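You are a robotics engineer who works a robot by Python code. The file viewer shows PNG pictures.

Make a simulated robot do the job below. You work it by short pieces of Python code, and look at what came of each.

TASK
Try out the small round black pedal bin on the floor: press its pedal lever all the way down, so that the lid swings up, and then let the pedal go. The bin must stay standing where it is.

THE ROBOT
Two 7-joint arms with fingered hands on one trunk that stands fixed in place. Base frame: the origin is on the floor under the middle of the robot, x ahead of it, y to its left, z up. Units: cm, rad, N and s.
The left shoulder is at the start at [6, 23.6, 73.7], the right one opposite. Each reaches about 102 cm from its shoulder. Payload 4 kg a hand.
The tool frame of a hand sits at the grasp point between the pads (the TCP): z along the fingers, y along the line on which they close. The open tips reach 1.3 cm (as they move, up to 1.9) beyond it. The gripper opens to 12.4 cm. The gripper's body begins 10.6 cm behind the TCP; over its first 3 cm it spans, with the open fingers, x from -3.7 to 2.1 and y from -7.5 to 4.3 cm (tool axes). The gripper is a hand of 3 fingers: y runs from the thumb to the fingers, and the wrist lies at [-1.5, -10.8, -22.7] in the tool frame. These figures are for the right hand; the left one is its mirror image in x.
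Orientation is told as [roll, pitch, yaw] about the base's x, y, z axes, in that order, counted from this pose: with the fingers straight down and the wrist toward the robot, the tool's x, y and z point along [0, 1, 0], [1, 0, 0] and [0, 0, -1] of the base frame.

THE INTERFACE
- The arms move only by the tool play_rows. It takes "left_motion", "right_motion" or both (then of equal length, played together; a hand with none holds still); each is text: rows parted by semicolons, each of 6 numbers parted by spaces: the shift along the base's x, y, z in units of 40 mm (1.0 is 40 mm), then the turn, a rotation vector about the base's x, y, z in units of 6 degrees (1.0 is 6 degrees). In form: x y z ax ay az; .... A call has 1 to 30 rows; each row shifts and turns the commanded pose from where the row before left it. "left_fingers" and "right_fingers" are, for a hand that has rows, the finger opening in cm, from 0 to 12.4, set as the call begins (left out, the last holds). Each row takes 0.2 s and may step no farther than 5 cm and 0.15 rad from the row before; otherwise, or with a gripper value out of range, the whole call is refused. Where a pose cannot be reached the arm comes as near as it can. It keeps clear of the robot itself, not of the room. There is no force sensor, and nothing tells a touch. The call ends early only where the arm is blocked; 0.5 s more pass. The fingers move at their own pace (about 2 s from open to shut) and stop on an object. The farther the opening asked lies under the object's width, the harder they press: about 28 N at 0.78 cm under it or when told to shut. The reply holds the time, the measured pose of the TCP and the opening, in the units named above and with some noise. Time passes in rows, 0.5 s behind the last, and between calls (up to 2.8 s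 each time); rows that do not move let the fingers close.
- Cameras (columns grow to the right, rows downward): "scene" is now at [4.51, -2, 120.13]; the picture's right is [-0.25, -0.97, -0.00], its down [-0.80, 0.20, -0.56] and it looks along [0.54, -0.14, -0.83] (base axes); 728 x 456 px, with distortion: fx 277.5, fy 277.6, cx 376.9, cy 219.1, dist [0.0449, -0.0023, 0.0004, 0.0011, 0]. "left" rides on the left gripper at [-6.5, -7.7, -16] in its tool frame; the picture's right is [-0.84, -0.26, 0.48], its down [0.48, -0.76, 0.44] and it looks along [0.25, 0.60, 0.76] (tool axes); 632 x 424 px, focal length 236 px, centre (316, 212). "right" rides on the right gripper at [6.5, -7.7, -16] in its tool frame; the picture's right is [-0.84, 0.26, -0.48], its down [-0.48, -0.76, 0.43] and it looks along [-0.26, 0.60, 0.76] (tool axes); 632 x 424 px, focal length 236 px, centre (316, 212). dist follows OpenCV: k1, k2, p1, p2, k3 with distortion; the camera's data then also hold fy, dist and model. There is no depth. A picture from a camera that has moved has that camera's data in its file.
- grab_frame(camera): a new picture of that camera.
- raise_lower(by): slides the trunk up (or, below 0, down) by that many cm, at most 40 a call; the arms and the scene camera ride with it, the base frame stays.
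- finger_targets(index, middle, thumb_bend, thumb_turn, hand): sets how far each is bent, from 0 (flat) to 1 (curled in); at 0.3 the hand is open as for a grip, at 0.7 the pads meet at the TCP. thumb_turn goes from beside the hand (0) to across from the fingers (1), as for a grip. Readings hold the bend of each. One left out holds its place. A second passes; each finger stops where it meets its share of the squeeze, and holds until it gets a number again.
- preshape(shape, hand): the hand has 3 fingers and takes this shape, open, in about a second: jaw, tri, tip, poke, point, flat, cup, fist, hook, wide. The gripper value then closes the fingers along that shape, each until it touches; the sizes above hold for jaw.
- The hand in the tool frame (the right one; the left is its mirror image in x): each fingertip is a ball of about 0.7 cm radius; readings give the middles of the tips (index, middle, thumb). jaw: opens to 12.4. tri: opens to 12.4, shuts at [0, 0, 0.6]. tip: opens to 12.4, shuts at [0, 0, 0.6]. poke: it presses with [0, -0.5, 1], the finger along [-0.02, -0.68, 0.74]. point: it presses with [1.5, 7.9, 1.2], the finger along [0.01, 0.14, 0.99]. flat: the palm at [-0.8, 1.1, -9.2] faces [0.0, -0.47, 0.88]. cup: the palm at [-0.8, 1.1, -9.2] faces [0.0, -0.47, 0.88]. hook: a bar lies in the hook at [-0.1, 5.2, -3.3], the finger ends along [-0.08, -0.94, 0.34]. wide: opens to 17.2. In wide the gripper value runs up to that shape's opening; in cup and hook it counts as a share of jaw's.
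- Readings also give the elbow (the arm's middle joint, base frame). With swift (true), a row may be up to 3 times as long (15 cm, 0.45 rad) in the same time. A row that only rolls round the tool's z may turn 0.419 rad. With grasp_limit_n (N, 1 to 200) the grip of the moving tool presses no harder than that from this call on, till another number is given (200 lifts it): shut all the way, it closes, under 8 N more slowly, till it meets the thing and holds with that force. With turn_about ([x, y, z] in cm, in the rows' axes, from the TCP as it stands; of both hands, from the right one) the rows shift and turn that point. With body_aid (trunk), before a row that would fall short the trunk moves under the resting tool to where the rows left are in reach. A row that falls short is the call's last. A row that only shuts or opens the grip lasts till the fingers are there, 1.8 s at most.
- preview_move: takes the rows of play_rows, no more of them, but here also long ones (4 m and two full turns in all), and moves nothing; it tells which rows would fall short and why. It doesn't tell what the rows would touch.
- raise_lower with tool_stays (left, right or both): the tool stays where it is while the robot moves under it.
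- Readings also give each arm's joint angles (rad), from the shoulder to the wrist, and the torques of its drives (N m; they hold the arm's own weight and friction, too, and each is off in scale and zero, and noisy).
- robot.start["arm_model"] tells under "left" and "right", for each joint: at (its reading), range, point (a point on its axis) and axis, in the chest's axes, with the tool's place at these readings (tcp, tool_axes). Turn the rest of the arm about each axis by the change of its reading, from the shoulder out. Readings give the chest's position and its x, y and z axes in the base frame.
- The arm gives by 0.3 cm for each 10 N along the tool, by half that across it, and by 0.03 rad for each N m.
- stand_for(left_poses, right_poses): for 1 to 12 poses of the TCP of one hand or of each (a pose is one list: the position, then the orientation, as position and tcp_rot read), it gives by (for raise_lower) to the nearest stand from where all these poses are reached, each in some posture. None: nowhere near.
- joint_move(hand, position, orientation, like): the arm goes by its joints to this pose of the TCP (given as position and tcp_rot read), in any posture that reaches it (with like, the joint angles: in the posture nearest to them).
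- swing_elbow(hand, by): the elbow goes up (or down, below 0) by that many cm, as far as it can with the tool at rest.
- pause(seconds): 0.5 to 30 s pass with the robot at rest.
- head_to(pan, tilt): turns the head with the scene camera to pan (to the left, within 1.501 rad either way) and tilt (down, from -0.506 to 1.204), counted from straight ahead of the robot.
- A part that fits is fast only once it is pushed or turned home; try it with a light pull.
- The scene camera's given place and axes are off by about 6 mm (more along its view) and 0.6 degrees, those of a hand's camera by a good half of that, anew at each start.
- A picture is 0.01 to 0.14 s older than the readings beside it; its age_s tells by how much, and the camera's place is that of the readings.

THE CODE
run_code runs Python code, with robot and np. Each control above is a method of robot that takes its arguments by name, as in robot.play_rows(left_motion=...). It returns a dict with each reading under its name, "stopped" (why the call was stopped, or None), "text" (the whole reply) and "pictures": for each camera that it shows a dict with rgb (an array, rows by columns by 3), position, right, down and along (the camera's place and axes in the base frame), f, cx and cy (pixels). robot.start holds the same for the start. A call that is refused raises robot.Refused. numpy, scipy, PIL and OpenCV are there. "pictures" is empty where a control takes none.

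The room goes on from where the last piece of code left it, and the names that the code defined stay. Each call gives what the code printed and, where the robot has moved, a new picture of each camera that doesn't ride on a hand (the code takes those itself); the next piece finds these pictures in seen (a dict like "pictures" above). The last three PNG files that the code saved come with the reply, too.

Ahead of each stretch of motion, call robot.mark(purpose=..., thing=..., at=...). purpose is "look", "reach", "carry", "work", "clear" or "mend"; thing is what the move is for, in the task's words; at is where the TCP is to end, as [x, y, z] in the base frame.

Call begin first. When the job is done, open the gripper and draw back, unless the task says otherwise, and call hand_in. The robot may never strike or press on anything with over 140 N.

Request:
begin()

```text
The code runs in /workdir/runs/start0.
time_s: 0.0
left_position: [69.25, 5.58, 28.08]
left_tcp_rot: [0.002, 0.002, 0.001]
left_gripper_width: 12.34
left_shape: jaw
left_bend: [0.3, 0.3, 0.3, 0.98]
left_fingertips: [[-0.82, 6.89, 0.43], [0.88, 6.9, 0.53], [0.07, -6.87, 0.17]]
left_joint angles: [-0.506, 1.361, -0.471, 1.593, 0.387, -0.276, -0.003]
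left_joint torques: [-6.99, -29.27, -2.96, -6.91, 0.09, -0.35, 0.27]
left_elbow: [41.82, 8.85, 84.44]
right_position: [48.87, -50.62, 28.44]
right_tcp_rot: [0.004, 0.002, -0.002]
right_gripper_width: 12.36
right_shape: jaw
right_bend: [0.3, 0.3, 0.3, 0.98]
right_fingertips: [[0.88, 6.9, 0.56], [-0.9, 6.92, 0.5], [-0.06, -6.97, 0.24]]
right_joint angles: [0.541, 0.888, -0.333, 1.998, -0.766, -0.613, 0.049]
right_joint torques: [-5.58, -21.21, 1.04, -3.51, 0.23, -0.48, 0.36]
right_elbow: [33.29, -48.27, 88.26]
trunk travel left (down, up): [-10.0, 49.0]
chest position: [0.17, -0.2, 73.59]
chest axes: [[1.0, 0.0, -0.0024], [0.0, 1.0, 0.0014], [0.0024, -0.0014, 1.0]]
head pan, tilt: [-0.248, 0.976]
at 0 s; pictures: scene
```

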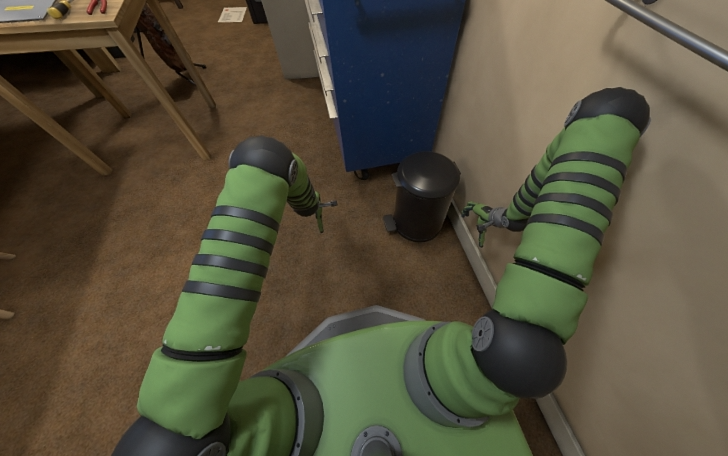

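```python
from PIL import Image
import cv2
print(robot.start.keys())
S=robot.grab_frame(camera="scene")
print(S.keys())
p=S['pictures']['scene']
print({k:v for k,v in p.items() if k!='rgb'})
im=Image.fromarray(p['rgb'])
im.crop((360,135,490,255)).resize((1040,960),Image.LANCZOS).save('a.png')
L=robot.grab_frame(camera="left")['pictures']['left']
R=robot.grab_frame(camera="right")['pictures']['right']
Image.fromarray(L['rgb']).resize((1264,848),Image.LANCZOS).save('l.png')
Image.fromarray(R['rgb']).resize((1264,848),Image.LANCZOS).save('r.png')
print({k:v for k,v in L.items() if k!='rgb'})
print({k:v for k,v in R.items() if k!='rgb'})
print(robot.start['arm_model'])
```

```text
dict_keys(['stopped', 'text', 'time_s', 'left_position', 'left_tcp_rot', 'left_gripper_width', 'left_shape', 'left_bend', 'left_fingertips', 'left_joint angles', 'left_joint torques', 'left_elbow', 'right_position', 'right_tcp_rot', 'right_gripper_width', 'right_shape', 'right_bend', 'right_fingertips', 'right_joint angles', 'right_joint torques', 'right_elbow', 'trunk travel left (down, up)', 'chest position', 'chest axes', 'head pan, tilt', 'pictures', 'arm_model'])
dict_keys(['stopped', 'text', 'taken', 'pictures'])
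{'position': array([  4.51,  -2.  , 120.13]), 'right': array([-2.459e-01, -9.693e-01, -7.000e-04]), 'down': array([-0.8043,  0.2045, -0.558 ]), 'along': array([ 0.541 , -0.1366, -0.8298]), 'f': 277.5, 'cx': 376.9, 'cy': 219.1, 'fy': 277.6, 'dist': array([ 0.0449, -0.0023,  0.0004,  0.0011,  0.    ]), 'model': 'radial', 'age_s': 0.042}
{'position': array([61.55, -0.93, 44.08]), 'right': array([-0.2569, -0.8373, -0.4827]), 'down': array([-0.7604,  0.4833, -0.4337]), 'along': array([ 0.5965,  0.2556, -0.7608]), 'f': 235.6, 'cx': 316.0, 'cy': 212.0, 'age_s': 0.037}
{'position': array([ 41.22, -43.94,  44.59]), 'right': array([ 0.2569, -0.839 ,  0.4797]), 'down': array([-0.7609, -0.4817, -0.4348]), 'along': array([ 0.5958, -0.2533, -0.7621]), 'f': 235.6, 'cx': 316.0, 'cy': 212.0, 'age_s': 0.019}
{'left': {'at': [-0.50562, 1.36136, -0.47124, 1.59383, 0.38676, -0.27663, -0.00384], 'range': [[-2.25147, 2.25147], [-1.46608, 2.05949], [-2.56563, 2.56563], [0.03491, 2.56563], [-2.86234, 2.86234], [-2.00713, 2.00713], [-3.00197, 3.00197]], 'point': [[5.86, 17.74, -16.15], [5.82, 23.66, 0.01], [16.02, 19.21, 4.31], [41.32, 8.78, 10.71], [49.04, 7.28, 0.98], [58.24, 7.21, -22.55], [62.48, 7.2, -28.12]], 'axis': [[-0.0023, 0.3442, 0.9389], [0.485, 0.8214, -0.3], [-0.8549, 0.3732, -0.3604], [0.3486, 0.9277, 0.1337], [-0.3644, 0.0027, 0.9312], [-0.0029, 1.0, -0.004], [-0.6049, 0.0015, 0.7963]], 'slides': [False, False, False, False, False, False, False], 'tcp': [69.09, 5.66, -45.17], 'tool_axes': [[0.0001, 1.0, -0.0017], [1.0, -0.0001, 0.0038], [0.0038, -0.0017, -1.0]]}, 'right': {'at': [0.5414, 0.88802, -0.33423, 1.99805, -0.76672, -0.61226, 0.04974], 'range': [[-2.25147, 2.25147], [-1.46608, 2.05949], [-2.56563, 2.56563], [0.03491, 2.56563], [-2.86234, 2.86234], [-2.00713, 2.00713], [-3.00197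, 3.00197]], 'point': [[5.86, -17.58, -16.1], [5.82, -23.46, 0.08], [13.74, -30.51, 5.54], [33.56, -48.15, 14.8], [36.94, -51.12, 3.12], [37.9, -51.88, -22.11], [42.14, -51.89, -27.69]], 'axis': [[0.0023, 0.3416, -0.9399], [0.5147, 0.8054, 0.294], [0.6637, -0.5913, 0.4581], [0.6642, 0.7475, 0.0026], [0.038, -0.0303, -0.9988], [-0.0395, 0.9987, -0.0318], [0.6049, -0.0014, -0.7963]], 'slides': [False, False, False, False, False, False, False], 'tcp': [48.75, -50.41, -44.74], 'tool_axes': [[0.0, 1.0, -0.0017], [1.0, 0.0, 0.0039], [0.0039, -0.0017, -1.0]]}}
at 0 s; pictures: a.png, l.png, r.png
```

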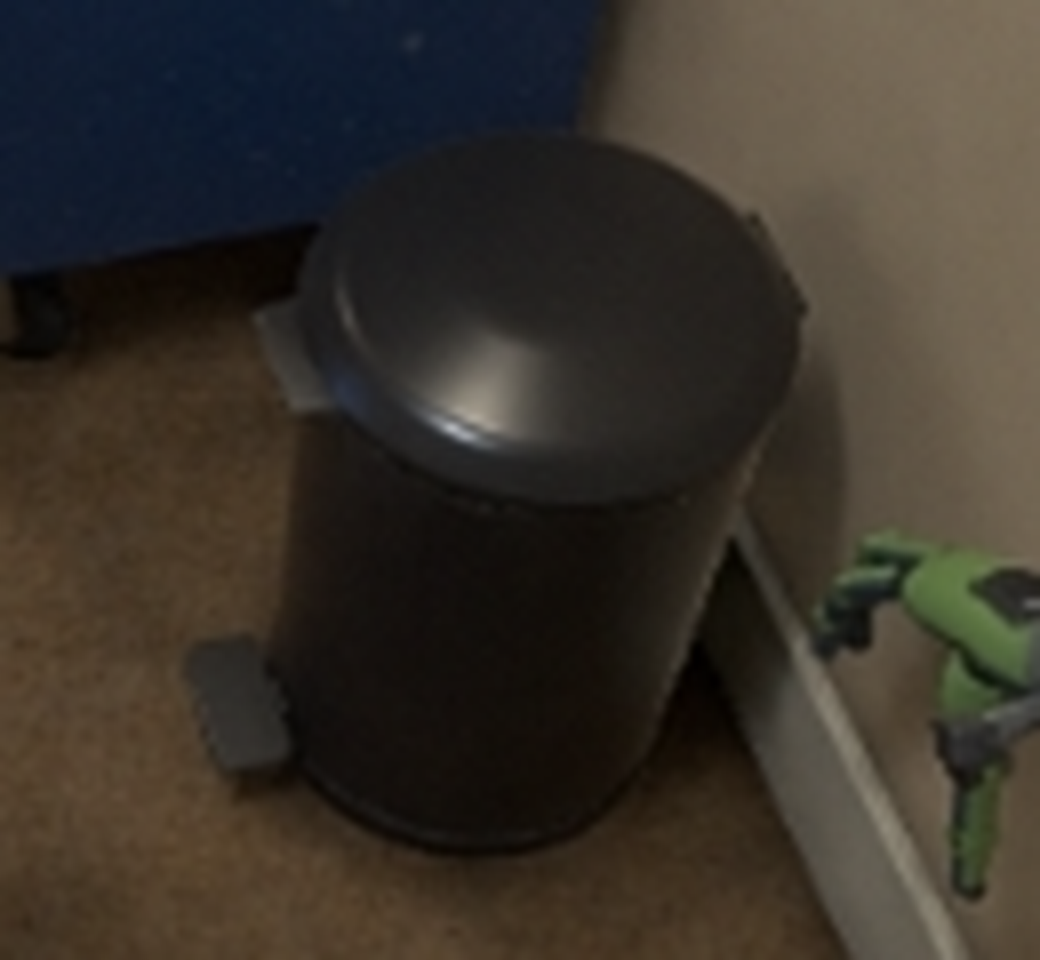

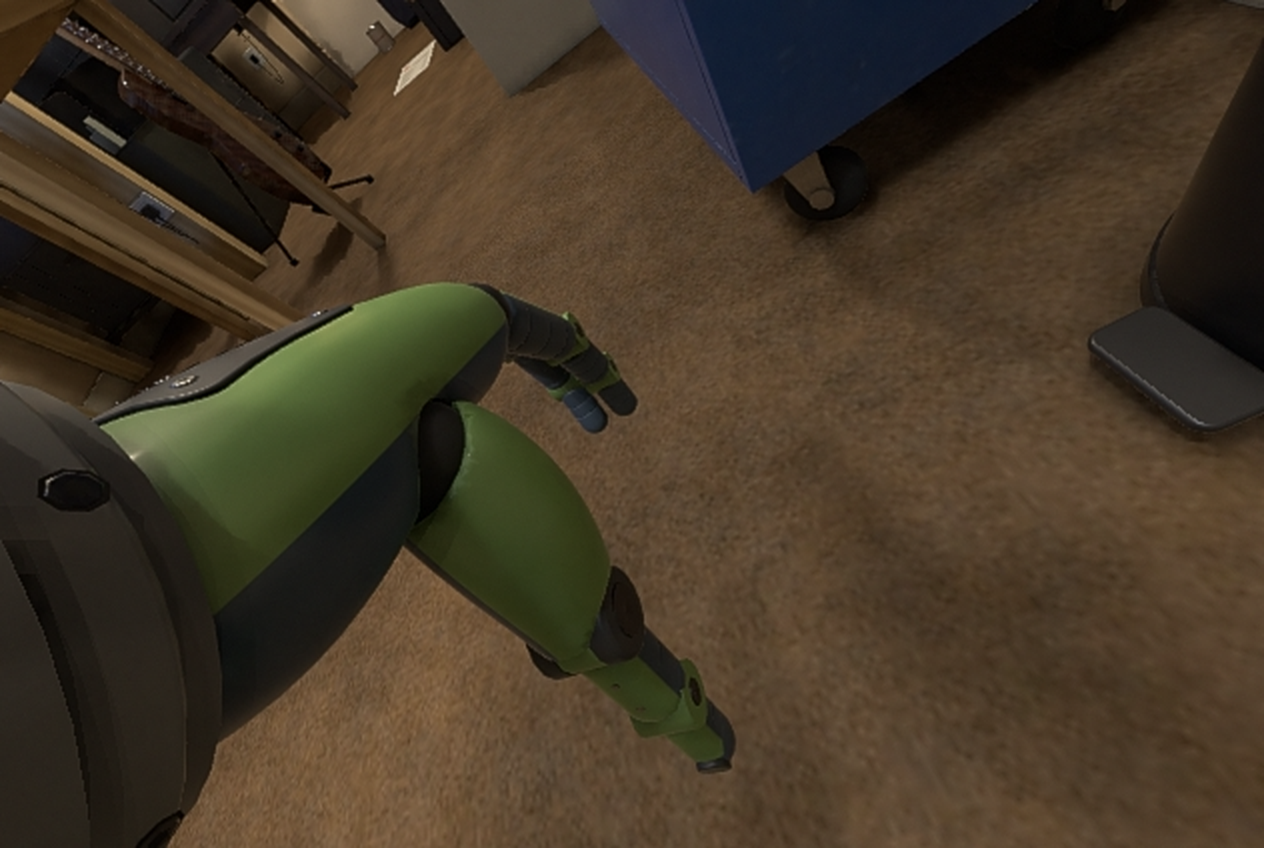

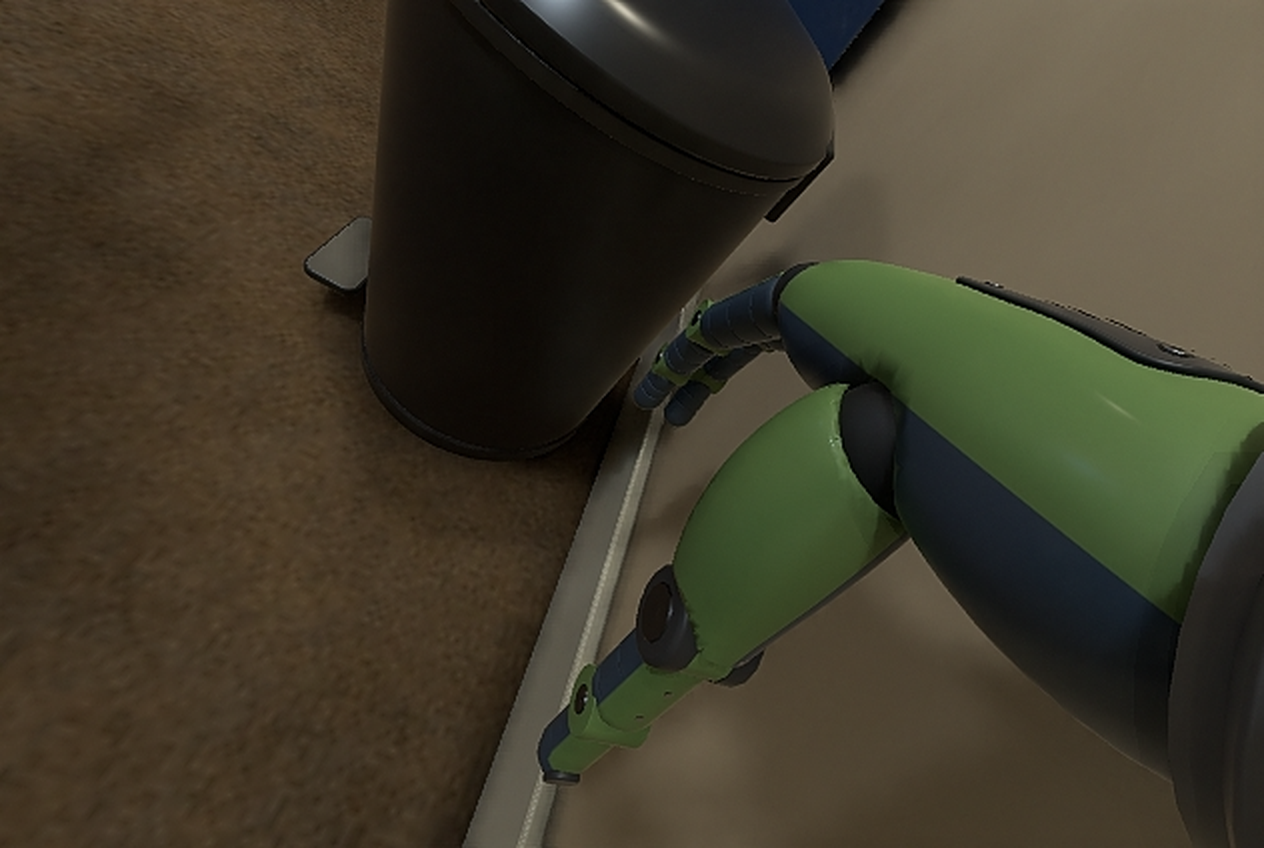

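```python
def ray(c,u,v):
    if 'dist' in c and c['dist'] is not None:
        K=np.array([[c['f'],0,c['cx']],[0,c.get('fy',c['f']),c['cy']],[0,0,1.]])
        x,y=cv2.undistortPoints(np.array([[[u,v]]],float),K,np.array(c['dist'],float))[0,0]
    else:
        x=(u-c['cx'])/c['f'];y=(v-c['cy'])/c['f']
    d=np.array(c['right'])*x+np.array(c['down'])*y+np.array(c['along'])
    return np.array(c['position'],float),d/np.linalg.norm(d)
def onz(c,u,v,z):
    o,d=ray(c,u,v);return o+d*(z-o[2])/d[2]
def tri(*obs):
    A=np.zeros((3,3));b=np.zeros(3)
    rs=[ray(*o) for o in obs]
    for o,d in rs:
        M=np.eye(3)-np.outer(d,d);A+=M;b+=M@o
    X=np.linalg.solve(A,b)
    return X,[round(float(np.linalg.norm(np.cross(X-o,d))),2) for o,d in rs]
def proj(c,X):
    X=np.atleast_2d(X)-np.array(c['position'])
    P=np.stack([X@c['right'],X@c['down'],X@c['along']],1)
    K=np.array([[c['f'],0,c['cx']],[0,c.get('fy',c['f']),c['cy']],[0,0,1.]])
    d=np.array(c['dist'],float) if c.get('dist') is not None else np.zeros(5)
    return cv2.projectPoints(P.astype(float),np.zeros(3),np.zeros(3),K,d)[0][:,0]
def zoom(c,box,s,name,gain=1.0,grid=10):
    im=Image.fromarray(np.clip(c['rgb'].astype(float)*gain,0,255).astype(np.uint8)).crop(box)
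    im=im.resize((im.width*s,im.height*s),Image.BICUBIC)
    a=np.array(im)
    for u in range((box[0]//grid+1)*grid,box[2],grid):
        x=int((u-box[0]+.5)*s);cv2.line(a,(x,0),(x,8),(255,255,0),1);cv2.putText(a,str(u),(x-12,22),0,0.4,(255,255,0),1)
    for v in range((box[1]//grid+1)*grid,box[3],grid):
        y=int((v-box[1]+.5)*s);cv2.line(a,(0,y),(8,y),(255,255,0),1);cv2.putText(a,str(v),(10,y+4),0,0.4,(255,255,0),1)
    Image.fromarray(a).save(name)
S0,L0,R0=p,L,R
zoom(S0,(370,200,420,250),18,'a.png',2)
zoom(L0,(532,130,632,230),9,'l.png',2)
zoom(R0,(135,90,215,170),11,'r.png',2)
```

```text
at 0 s; pictures: a.png, l.png, r.png
```

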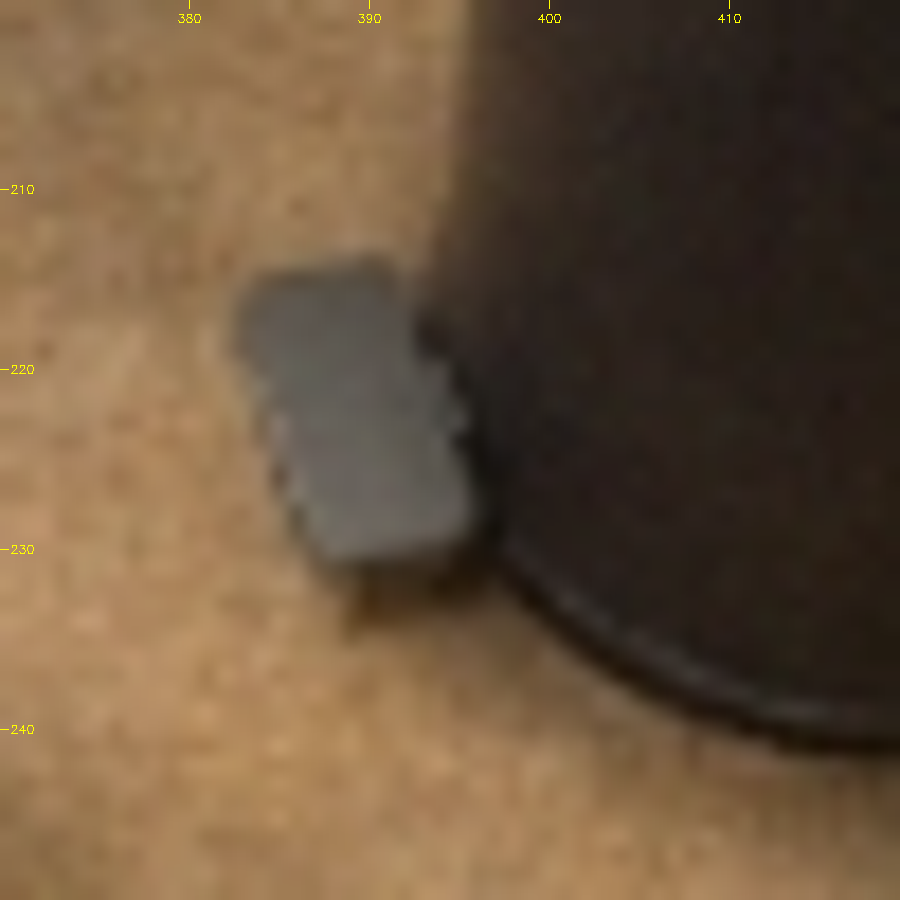

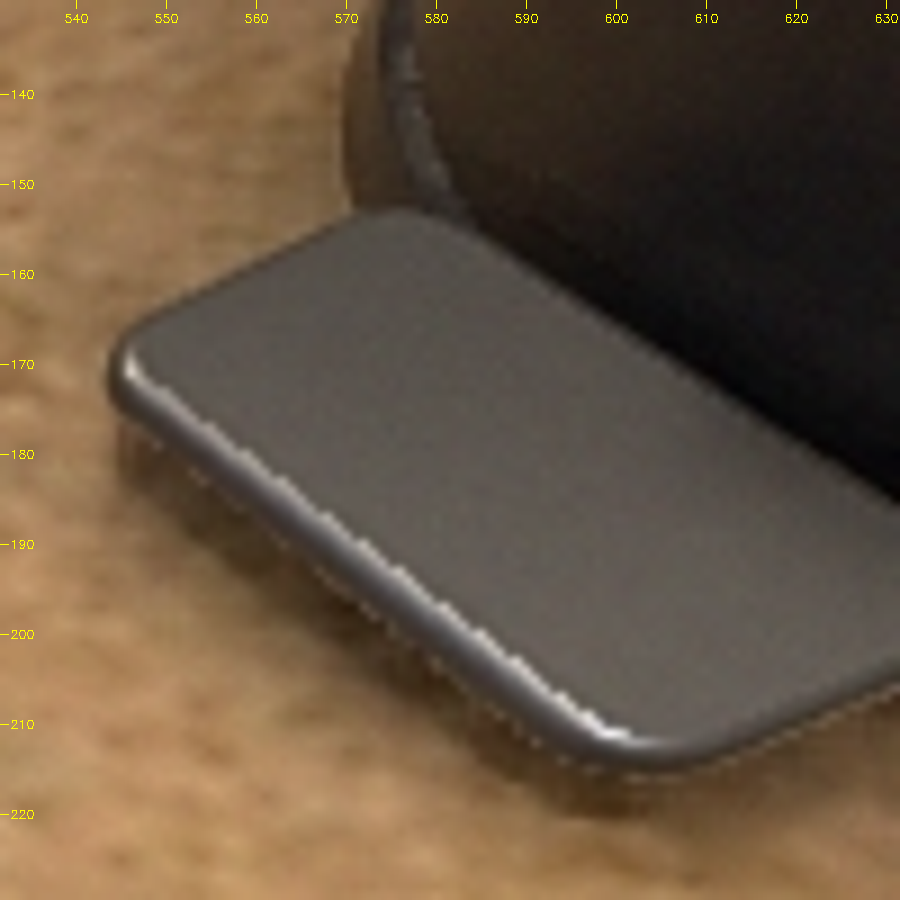

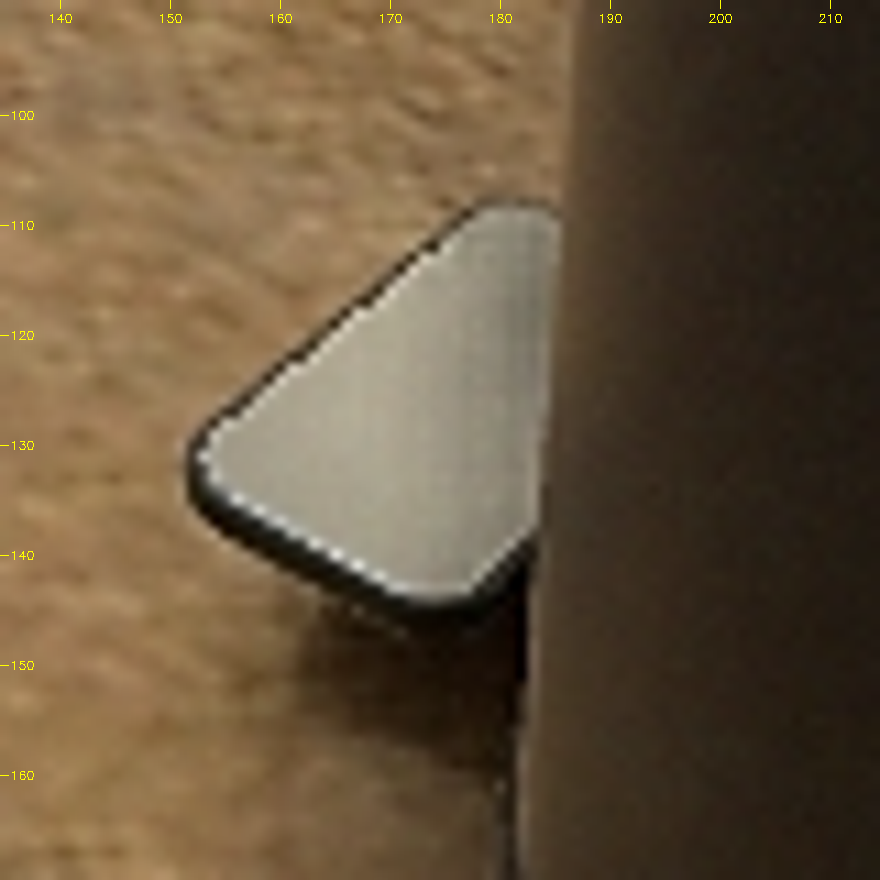

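```python
FO=tri((S0,382.3,215.2),(L0,542,168.5),(R0,180.5,105.5));print('FO',FO)
NO=tri((S0,387.5,231.3),(L0,603,215),(R0,150,131.5));print('NO',NO)
FI=tri((S0,391.3,213.5),(L0,576,150.5));print('FI',FI)
NI=tri((S0,396.7,229),(R0,174.5,146));print('NI',NI)
print(tri((L0,542,168.5),(R0,180.5,105.5)),tri((L0,603,215),(R0,150,131.5)))
for z in (2,3,4,5):
    print(z,[onz(L0,*q,z).round(1) for q in [(542,168.5),(603,215),(576,150.5)]],[onz(R0,*q,z).round(1) for q in [(180.5,105.5),(150,131.5),(174.5,146)]])
zoom(S0,(380,140,480,250),9,'a.png',2.5)
zoom(R0,(140,0,440,250),4,'r.png',2.5,20)
```

```text
FO (array([ 78.99191126, -23.18834324,   5.49091848]), [1.72, 0.98, 0.75])
NO (array([ 69.7937999 , -23.27706655,   5.44133807]), [1.35, 0.72, 0.69])
FI (array([ 79.72242212, -28.22550375,   4.96478188]), [1.25, 1.25])
NI (array([ 69.25004656, -28.16144779,   6.75401901]), [1.12, 1.12])
(array([ 78.47081807, -22.83182766,   4.86966514]), [0.11, 0.11]) (array([ 69.47821025, -22.92105475,   4.77601569]), [0.02, 0.02])
2 [array([ 79.6, -24.4,   2. ]), array([ 70.1, -24.5,   2. ]), array([ 79.8, -29.3,   2. ])] [array([ 81.3, -21.3,   2. ]), array([ 71.4, -21.5,   2. ]), array([ 71.3, -26.3,   2. ])]
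3 [array([ 79.2, -23.8,   3. ]), array([ 69.9, -23.9,   3. ]), array([ 79.4, -28.6,   3. ])] [array([ 80.4, -21.8,   3. ]), array([ 70.7, -22. ,   3. ]), array([ 70.5, -26.7,   3. ])]
4 [array([ 78.7, -23.2,   4. ]), array([ 69.7, -23.4,   4. ]), array([ 78.9, -27.9,   4. ])] [array([ 79.4, -22.4,   4. ]), array([ 70. , -22.5,   4. ]), array([ 69.8, -27.1,   4. ])]
5 [array([ 78.3, -22.7,   5. ]), array([ 69.5, -22.8,   5. ]), array([ 78.5, -27.2,   5. ])] [array([ 78.5, -22.9,   5. ]), array([ 69.3, -23. ,   5. ]), array([ 69.1, -27.5,   5. ])]
at 0 s; pictures: a.png, r.png
```

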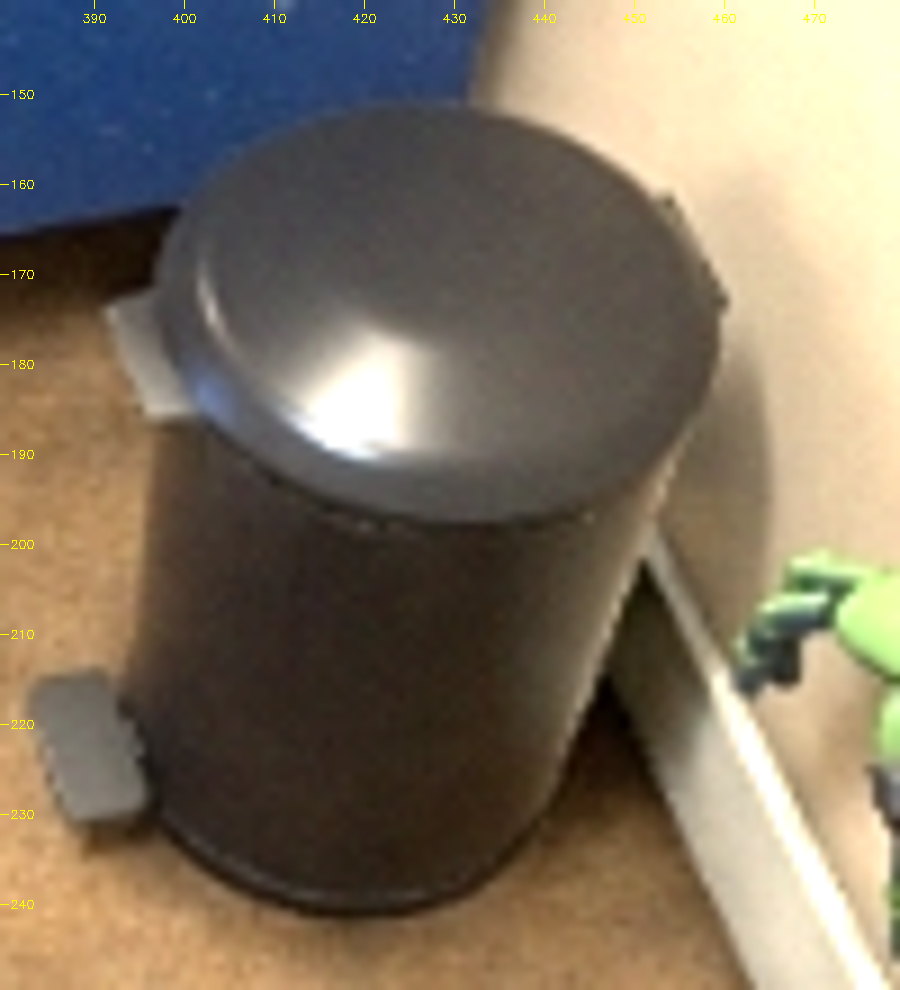

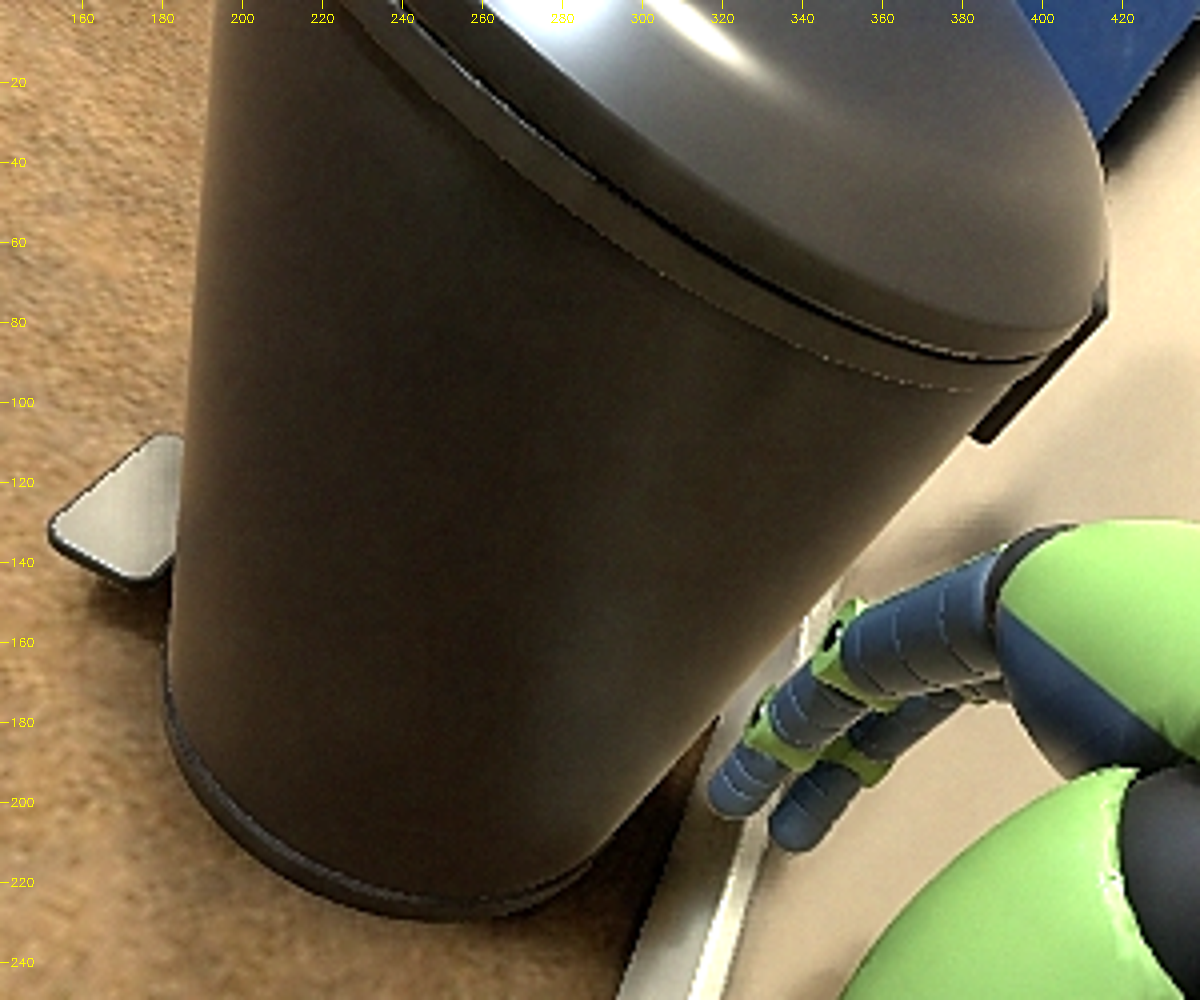

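```python
from scipy.optimize import least_squares
def circ(P):
    P=np.array(P)[:,:2]
    r=least_squares(lambda q:np.linalg.norm(P-q[:2],axis=1)-q[2],[*P.mean(0),10]);return r.x.round(2),r.fun.round(2)
print('R base',circ([onz(R0,u,v,0) for u,v in [(182,185),(190,200),(205,214),(220,223),(240,229),(260,229),(275,225),(285,218)]]))
print('S base',circ([onz(S0,u,v,0) for u,v in [(398,232),(404,237),(410,239.7),(420,241.4),(430,239.5),(436,235.5),(440,230.5)]]))
for z in (28,30,32,34,36):
    print(z,'S lid',circ([onz(S0,u,v,z) for u,v in [(397,172),(402,186),(410,192),(420,196),(432,197.5),(445,194.5),(455,187),(459.5,176),(452,162),(440,153.5),(410,154.5),(400,163)]])[0], 'R lid',circ([onz(R0,u,v,z) for u,v in [(240,1),(262,22),(288,44),(320,64),(350,80),(375,88),(395,89)]])[0])
    print('   tab',[onz(S0,u,v,z).round(1) for u,v in [(391.3,173.5),(396,185.7)]],'hinge',[onz(S0,u,v,z).round(1) for u,v in [(454,161.5),(460.5,173)]])
print('wall base',[onz(R0,u,v,0).round(1) for u,v in [(319,178),(294,250),(232,420)]],[onz(S0,u,v,0).round(1) for u,v in [(447,217),(463,249)]])
print('cart wheel',onz(L0,412,110,0),onz(S0,361,179,0), tri((L0,376,95),(S0,346,172)))
```

```text
R base (array([ 74.92, -40.23,  12.95]), array([ 0.01,  0.04, -0.07, -0.01,  0.02, -0.01,  0.07, -0.05]))
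S base (array([ 76.98, -42.  ,  12.57]), array([ 0.03, -0.01, -0.07,  0.01,  0.08, -0.04, -0.01]))
28 S lid [ 83.12 -45.38  13.88] R lid [ 99.69 -37.    22.16]
   tab [array([ 86.9, -29.5,  28. ]), array([ 79.5, -29.5,  28. ])] hinge [array([ 86.9, -59.5,  28. ]), array([ 79.5, -59.5,  28. ])]
30 S lid [ 81.42 -44.44  13.58] R lid [ 92.64 -37.83  19.49]
   tab [array([ 85.1, -28.9,  30. ]), array([ 77.9, -28.9,  30. ])] hinge [array([ 85.1, -58.3,  30. ]), array([ 77.8, -58.3,  30. ])]
32 S lid [ 79.71 -43.5   13.28] R lid [ 85.6  -38.67  16.82]
   tab [array([ 83.3, -28.3,  32. ]), array([ 76.2, -28.3,  32. ])] hinge [array([ 83.3, -57. ,  32. ]), array([ 76.2, -57. ,  32. ])]
34 S lid [ 78.   -42.56  12.98] R lid [ 78.55 -39.51  14.15]
   tab [array([ 81.5, -27.7,  34. ]), array([ 74.6, -27.7,  34. ])] hinge [array([ 81.5, -55.8,  34. ]), array([ 74.6, -55.8,  34. ])]
36 S lid [ 76.3  -41.61  12.68] R lid [ 71.5  -40.34  11.48]
   tab [array([ 79.7, -27.1,  36. ]), array([ 73. , -27.1,  36. ])] hinge [array([ 79.7, -54.5,  36. ]), array([ 72.9, -54.5,  36. ])]
wall base [array([ 86.8, -56.4,   0. ]), array([ 64.1, -56.8,   0. ]), array([ 35.5, -56.8,   0. ])] [array([ 75.1, -57.6,   0. ]), array([ 55.7, -57.9,   0. ])]
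cart wheel [108.56812413 -17.81322696   0.        ] [112.12698006 -19.7337247    0.        ] (array([113.99851563, -12.08949627,   5.68158533]), [0.27, 0.27])
at 0 s; pictures: none, as the robot has not moved
```

```python
from scipy.spatial.transform import Rotation as Rot, Slerp
RB=np.array([[0,1,0],[1,0,0],[0,0,-1.]]).T
def Rm(rpy): return Rot.from_euler('xyz',rpy).as_matrix()@RB
def rpy_of(R): return Rot.from_matrix(R@RB.T).as_euler('xyz')
TIP=np.array([1.5,7.9,0.5])   # ball centre of the pointing index
Rg=(Rot.from_euler('z',-30,degrees=True)*Rot.from_euler('x',-16,degrees=True)*Rot.from_euler('y',2,degrees=True)).as_matrix()@RB
print('rpy',rpy_of(Rg),'finger dir',Rg@np.array([0.01,.14,.99]))
BIN=np.array([74.4,-40.2]);BR=12.9
def hand_pts():
    P=[[x,y,z] for x in(-2.8,2.8) for y in (-4.6,1,7.5) for z in(-14.7,-10,-6)]
    P+=[[x,y,-1.4] for x in(-2.8,2.8) for y in(-4.6,4.7)]
    P+=[[x,y,z] for x in(0.6,2.4) for y in(7,8.6) for z in (-3,1.2)]
    P+=[[-1.5+a,-10.8+b,-22.7] for a in(-5,5) for b in(-5,5)]+[[6.5+a,-7.7+b,-16] for a in(-3,3) for b in(-3,3)]
    return np.array(P)
HP=hand_pts()
def clear(pos,R):
    W=HP@R.T+pos
    d=np.linalg.norm(W[:,:2]-BIN,axis=1)-BR
    return round(d.min(),1),HP[d.argmin()],round(W[:,2].min(),1)
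def rows_from(poses,p0,R0_):
    out=[];pp,RR=np.array(p0),R0_
    for q,R_ in poses:
        d=(q-pp)/4;w=Rot.from_matrix(R_@RR.T).as_rotvec(degrees=True)/6
        out.append(' '.join('%.4f'%a for a in [*d,*w]));pp,RR=q,R_
    return '; '.join(out)
p0=np.array(robot.start['right_position']);Rs=Rm(robot.start['right_tcp_rot'])
t0=p0+Rs@TIP
t3=np.array([74.0,-24.6,8.5])
c1=np.array([54,-32,24.]);c2=np.array([68,-18,19.])
N=18
sl=Slerp([0,1],Rot.from_matrix([Rs,Rg]))
poses=[]
ss=np.linspace(0,1,N+1)[1:]
for s in ss:
    u=0.5*s+0.5*(3*s*s-2*s**3)
    t=(1-u)**3*t0+3*(1-u)**2*u*c1+3*(1-u)*u*u*c2+u**3*t3
    R_=sl(min(1,u*1.1)).as_matrix()
    poses.append((t-R_@TIP,R_))
    print(t.round(1),clear(*poses[-1]))
rows1=rows_from(poses,p0,Rs)
print(np.abs(np.array([[float(a) for a in r.split()] for r in rows1.split(';')])).max(0))
down=poses+[(poses[-1][0]-np.array([0,0,k]),Rg) for k in (3.5,7)]
print(robot.preview_move(right_motion=rows_from(down,p0,Rs))['text'])
```

```text
rpy [-0.27941418  0.03355385 -0.53322395] finger dir [-0.04097635 -0.28170155 -0.95852239]
[ 56.6 -47.5  27.5] (np.float64(5.4), array([ 2.4,  8.6, -3. ]), np.float64(26.8))
[ 56.4 -45.5  27.1] (np.float64(4.8), array([ 2.4,  8.6, -3. ]), np.float64(26.3))
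[ 56.5 -43.1  26.5] (np.float64(4.3), array([ 2.4,  8.6, -3. ]), np.float64(25.7))
[ 56.7 -40.6  25.8] (np.float64(3.9), array([ 2.4,  8.6, -3. ]), np.float64(25.0))
[ 57.3 -37.9  24.9] (np.float64(3.6), array([ 0.6,  8.6, -3. ]), np.float64(24.2))
[ 58.1 -35.2  24. ] (np.float64(3.3), array([ 0.6,  8.6, -3. ]), np.float64(23.2))
[ 59.2 -32.6  23. ] (np.float64(3.2), array([ 0.6,  8.6, -3. ]), np.float64(22.2))
[ 60.5 -30.1  21.9] (np.float64(3.2), array([0.6, 8.6, 1.2]), np.float64(21.1))
[ 62.1 -28.   20.7] (np.float64(3.3), array([-2.8,  7.5, -6. ]), np.float64(19.8))
[ 63.8 -26.1  19.4] (np.float64(3.3), array([-2.8,  7.5, -6. ]), np.float64(18.5))
[ 65.5 -24.7  18. ] (np.float64(3.4), array([-2.8,  7.5, -6. ]), np.float64(17.1))
[ 67.2 -23.7  16.5] (np.float64(3.4), array([-2.8,  7.5, -6. ]), np.float64(15.6))
[ 68.8 -23.1  15. ] (np.float64(3.3), array([-2.8,  7.5, -6. ]), np.float64(14.1))
[ 70.3 -22.9  13.5] (np.float64(3.1), array([-2.8,  7.5, -6. ]), np.float64(12.6))
[ 71.5 -23.1  12.1] (np.float64(2.8), array([-2.8,  7.5, -6. ]), np.float64(11.1))
[ 72.6 -23.5  10.7] (np.float64(2.2), array([-2.8,  7.5, -6. ]), np.float64(9.8))
[ 73.4 -24.    9.5] (np.float64(1.5), array([-2.8,  7.5, -6. ]), np.float64(8.6))
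[ 74.  -24.6   8.5] (np.float64(0.9), array([-2.8,  7.5, -6. ]), np.float64(7.6))
[0.4481 0.7506 0.3706 0.1951 0.0774 0.3802]
every row is in reach
right fingertips at the last pose, as now bent (base frame): [[72.8, -24.5, 1.9], [72.0, -25.9, 2.4], [60.6, -18.1, 2.9]]
at 0 s; pictures: scene
```

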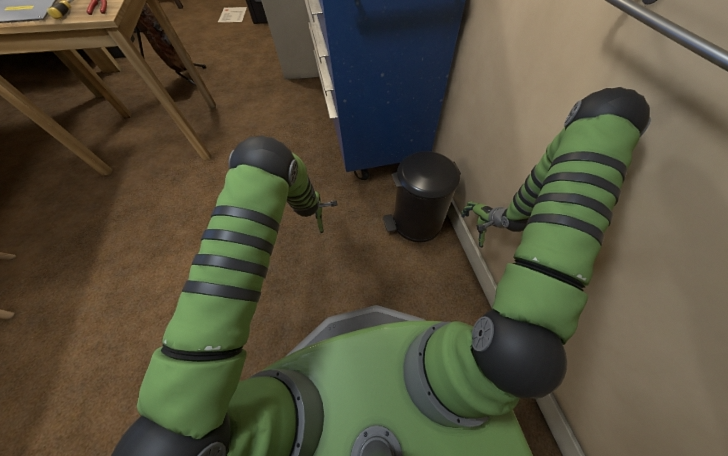

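```python
Rg=(Rot.from_euler('z',-28,degrees=True)*Rot.from_euler('x',-17,degrees=True)*Rot.from_euler('y',7,degrees=True)).as_matrix()@RB
t3=np.array([74.0,-24.6,8.5])
robot.mark(purpose="reach",thing="pedal lever of the bin",at=[float(a) for a in (t3-Rg@TIP).round(1)])
r=robot.preshape(shape="point",hand="right")
print(r['text'])
R1=robot.grab_frame(camera="right")['pictures']['right']
Image.fromarray(R1['rgb']).resize((1264,848),Image.LANCZOS).save('r.png')
```

```text
time_s: 1.6
left_position: [69.28, 5.55, 28.08]
left_tcp_rot: [0.002, 0.002, 0.001]
left_gripper_width: 12.34
left_shape: jaw
left_bend: [0.3, 0.3, 0.3, 0.98]
left_fingertips: [[-0.82, 6.89, 0.43], [0.88, 6.9, 0.53], [0.07, -6.87, 0.17]]
left_joint angles: [-0.508, 1.363, -0.473, 1.592, 0.389, -0.272, -0.003]
left_joint torques: [-7.26, -29.3, -2.82, -6.82, 0.1, -0.38, 0.26]
left_elbow: [41.69, 8.65, 84.52]
right_position: [48.89, -50.66, 28.41]
right_tcp_rot: [0.004, 0.002, -0.002]
right_gripper_width: 0.0
right_shape: point
right_bend: [0.24, 0.99, 1.0, 0.86]
right_fingertips: [[1.4, 8.01, 0.46], [-0.98, -1.2, -6.96], [2.18, 5.06, -2.92]]
right_joint angles: [0.543, 0.888, -0.333, 1.995, -0.77, -0.609, 0.052]
right_joint torques: [-4.81, -20.9, 1.47, -2.97, 0.22, -0.45, 0.3]
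right_elbow: [33.29, -48.27, 88.26]
trunk travel left (down, up): [-10.0, 49.0]
chest position: [0.16, -0.2, 73.59]
chest axes: [[1.0, 0.0, -0.0024], [0.0, 1.0, 0.0014], [0.0024, -0.0014, 1.0]]
head pan, tilt: [-0.248, 0.976]
at 2 s; pictures: scene, r.png
```

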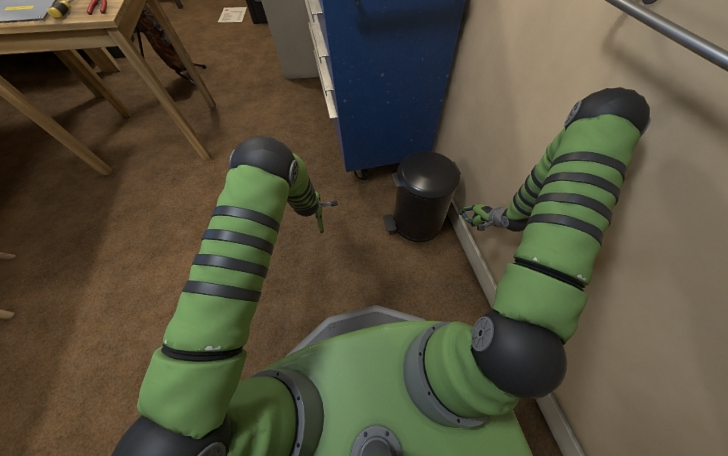

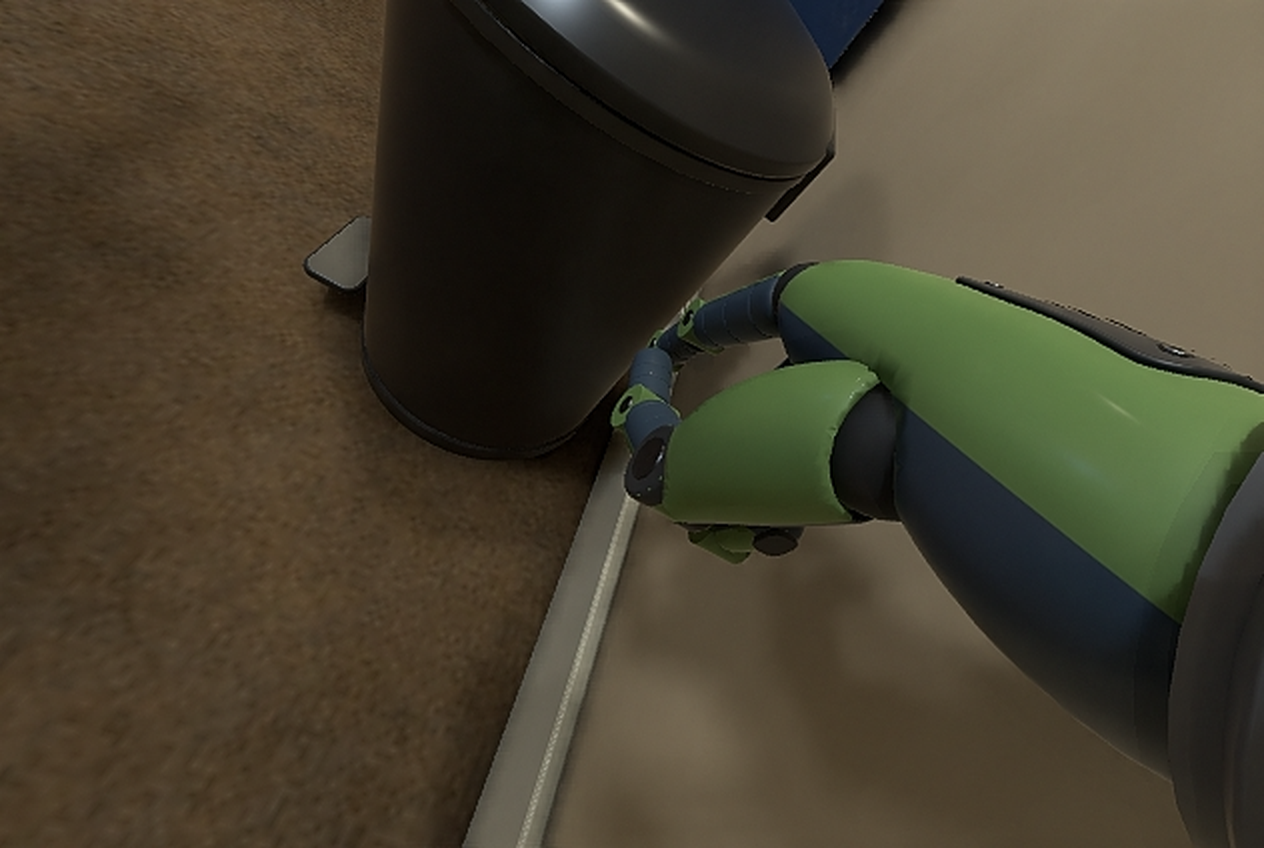

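```python
TIP=np.array([1.4,8.0,0.46])
P=[[x,y,z] for x in(-2.8,2.8) for y in (-4.6,1,5.5) for z in(-14.7,-10,-6)]
P+=[[x,y,-1.4] for x in(-2.8,2.8) for y in(-4.6,4.7)]
P+=[[x,y,z] for x in(0.5,2.4) for y in(7,8.7) for z in (-3,1.2)]
P+=[[-1.5+a,-10.8+b,-22.7] for a in(-5,5) for b in(-5,5)]+[[6.5+a,-7.7+b,-16] for a in(-3,3) for b in(-3,3)]
HP=np.array(P)
t0=p0+Rs@TIP
c1=np.array([53.5,-31,24.]);c2=np.array([68,-18.5,19.])
N=14
sl=Slerp([0,1],Rot.from_matrix([Rs,Rg]))
poses=[]
for s in np.linspace(0,1,N+1)[1:]:
    u=0.4*s+0.6*(3*s*s-2*s**3)
    t=(1-u)**3*t0+3*(1-u)**2*u*c1+3*(1-u)*u*u*c2+u**3*t3
    R_=sl(min(1,u*1.1)).as_matrix()
    poses.append((t-R_@TIP,R_))
    print(t.round(1),clear(*poses[-1]))
rows1=rows_from(poses,p0,Rs)
down=poses+[(poses[-1][0]-np.array([0,0,k]),Rg) for k in (3.5,7.5)]
print(robot.preview_move(right_motion=rows_from(down,p0,Rs))['text'])
w=down[-1][0]+Rg@np.array([-1.5,-10.8,-22.7]);print('wrist',w,np.linalg.norm(w-np.array([6,-23.6,73.7])),'cam',poses[-1][0]+Rg@np.array([6.5,-7.7,-16]))
```

```text
[ 56.6 -47.2  27.5] (np.float64(5.2), array([ 2.4,  8.7, -3. ]), np.float64(26.8))
[ 56.4 -44.4  26.9] (np.float64(4.6), array([ 2.4,  8.7, -3. ]), np.float64(26.1))
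[ 56.5 -41.1  26. ] (np.float64(4.1), array([ 2.4,  8.7, -3. ]), np.float64(25.2))
[ 57.1 -37.6  25. ] (np.float64(3.7), array([ 0.5,  8.7, -3. ]), np.float64(24.1))
[ 58.2 -34.   23.7] (np.float64(3.4), array([ 0.5,  8.7, -3. ]), np.float64(22.9))
[ 59.9 -30.7  22.3] (np.float64(3.4), array([ 0.5,  8.7, -3. ]), np.float64(21.4))
[ 61.9 -27.8  20.7] (np.float64(3.7), array([ 0.5,  8.7, -3. ]), np.float64(19.7))
[ 64.2 -25.5  18.9] (np.float64(3.8), array([0.5, 8.7, 1.2]), np.float64(17.9))
[ 66.6 -24.   17. ] (np.float64(3.9), array([0.5, 8.7, 1.2]), np.float64(16.0))
[ 68.7 -23.2  15. ] (np.float64(3.8), array([0.5, 8.7, 1.2]), np.float64(14.0))
[ 70.7 -23.1  13. ] (np.float64(3.4), array([0.5, 8.7, 1.2]), np.float64(12.0))
[ 72.2 -23.4  11.2] (np.float64(2.8), array([0.5, 8.7, 1.2]), np.float64(10.1))
[ 73.3 -24.    9.7] (np.float64(2.1), array([0.5, 8.7, 1.2]), np.float64(8.6))
[ 74.  -24.6   8.5] (np.float64(1.4), array([0.5, 8.7, 1.2]), np.float64(7.4))
every row is in reach
right fingertips at the last pose, as now bent (base frame): [[73.9, -24.4, 1.3], [66.8, -20.4, 10.0], [72.7, -21.6, 4.5]]
wrist [ 62.18418489 -13.08784766  26.0218397 ] 74.43369497913363 cam [66.80699022 -9.2083233  24.46209568]
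at 2 s; pictures: scene
```

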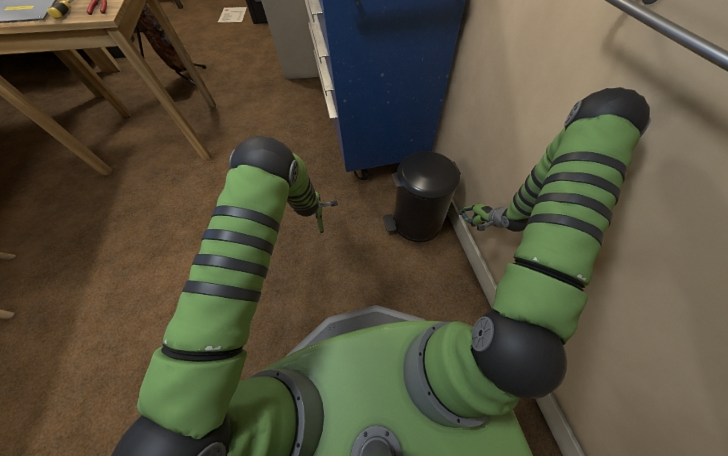

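```python
robot.mark(purpose="reach",thing="pedal lever of the bin",at=[float(a) for a in poses[-1][0].round(1)])
r=robot.play_rows(right_motion=rows1)
print(r['text'],r['stopped'])
cmd=poses[-1][0].copy()
def tipw(r):
    return np.array(r['right_position'])+Rm(r['right_tcp_rot'])@np.array(r['right_fingertips'][0])
print('cmd',cmd,'tip',tipw(r))
r_h=r
def shots():
    return [robot.grab_frame(camera=c)['pictures'][c] for c in('scene','left','right')]
S2,L2,R2=shots()
Image.fromarray(R2['rgb']).resize((1264,848),Image.LANCZOS).save('r.png')
Image.fromarray(L2['rgb']).resize((1264,848),Image.LANCZOS).save('l.png')
```

```text
time_s: 5.4
left_position: [69.22, 5.58, 28.08]
left_tcp_rot: [0.002, 0.002, 0.001]
left_gripper_width: 12.34
left_shape: jaw
left_bend: [0.3, 0.3, 0.3, 0.98]
left_fingertips: [[-0.82, 6.89, 0.43], [0.88, 6.9, 0.53], [0.07, -6.87, 0.17]]
left_joint angles: [-0.515, 1.349, -0.476, 1.604, 0.389, -0.271, -0.005]
left_joint torques: [-7.08, -29.03, -2.89, -7.03, 0.1, -0.31, 0.26]
left_elbow: [41.27, 8.71, 84.27]
right_position: [66.67, -21.44, 10.47]
right_tcp_rot: [-0.303, 0.115, -0.521]
right_gripper_width: 11.82
right_shape: point
right_bend: [0.25, 1.0, 1.0, 0.89]
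right_fingertips: [[1.41, 7.7, 0.5], [-1.06, -1.11, -7.16], [1.95, 5.07, -3.01]]
right_joint angles: [-0.209, 1.71, -0.429, 1.126, 1.866, -0.496, -1.295]
right_joint torques: [-8.06, -24.26, -0.63, -5.57, -0.08, -0.1, 0.25]
right_elbow: [44.59, -14.32, 66.8]
right joints allow a turn about the tool's z of: [0.698, -1.92]
trunk travel left (down, up): [-10.0, 49.0]
chest position: [0.26, 0.08, 73.12]
chest axes: [[1.0, 0.0, -0.003], [0.0, 1.0, 0.0002], [0.003, -0.0002, 1.0]]
head pan, tilt: [-0.248, 0.976] None
cmd [ 66.60651857 -21.71110791  10.27829549] tip [ 73.81049354 -24.15823932   8.69443612]
at 5 s; pictures: scene, r.png, l.png
```

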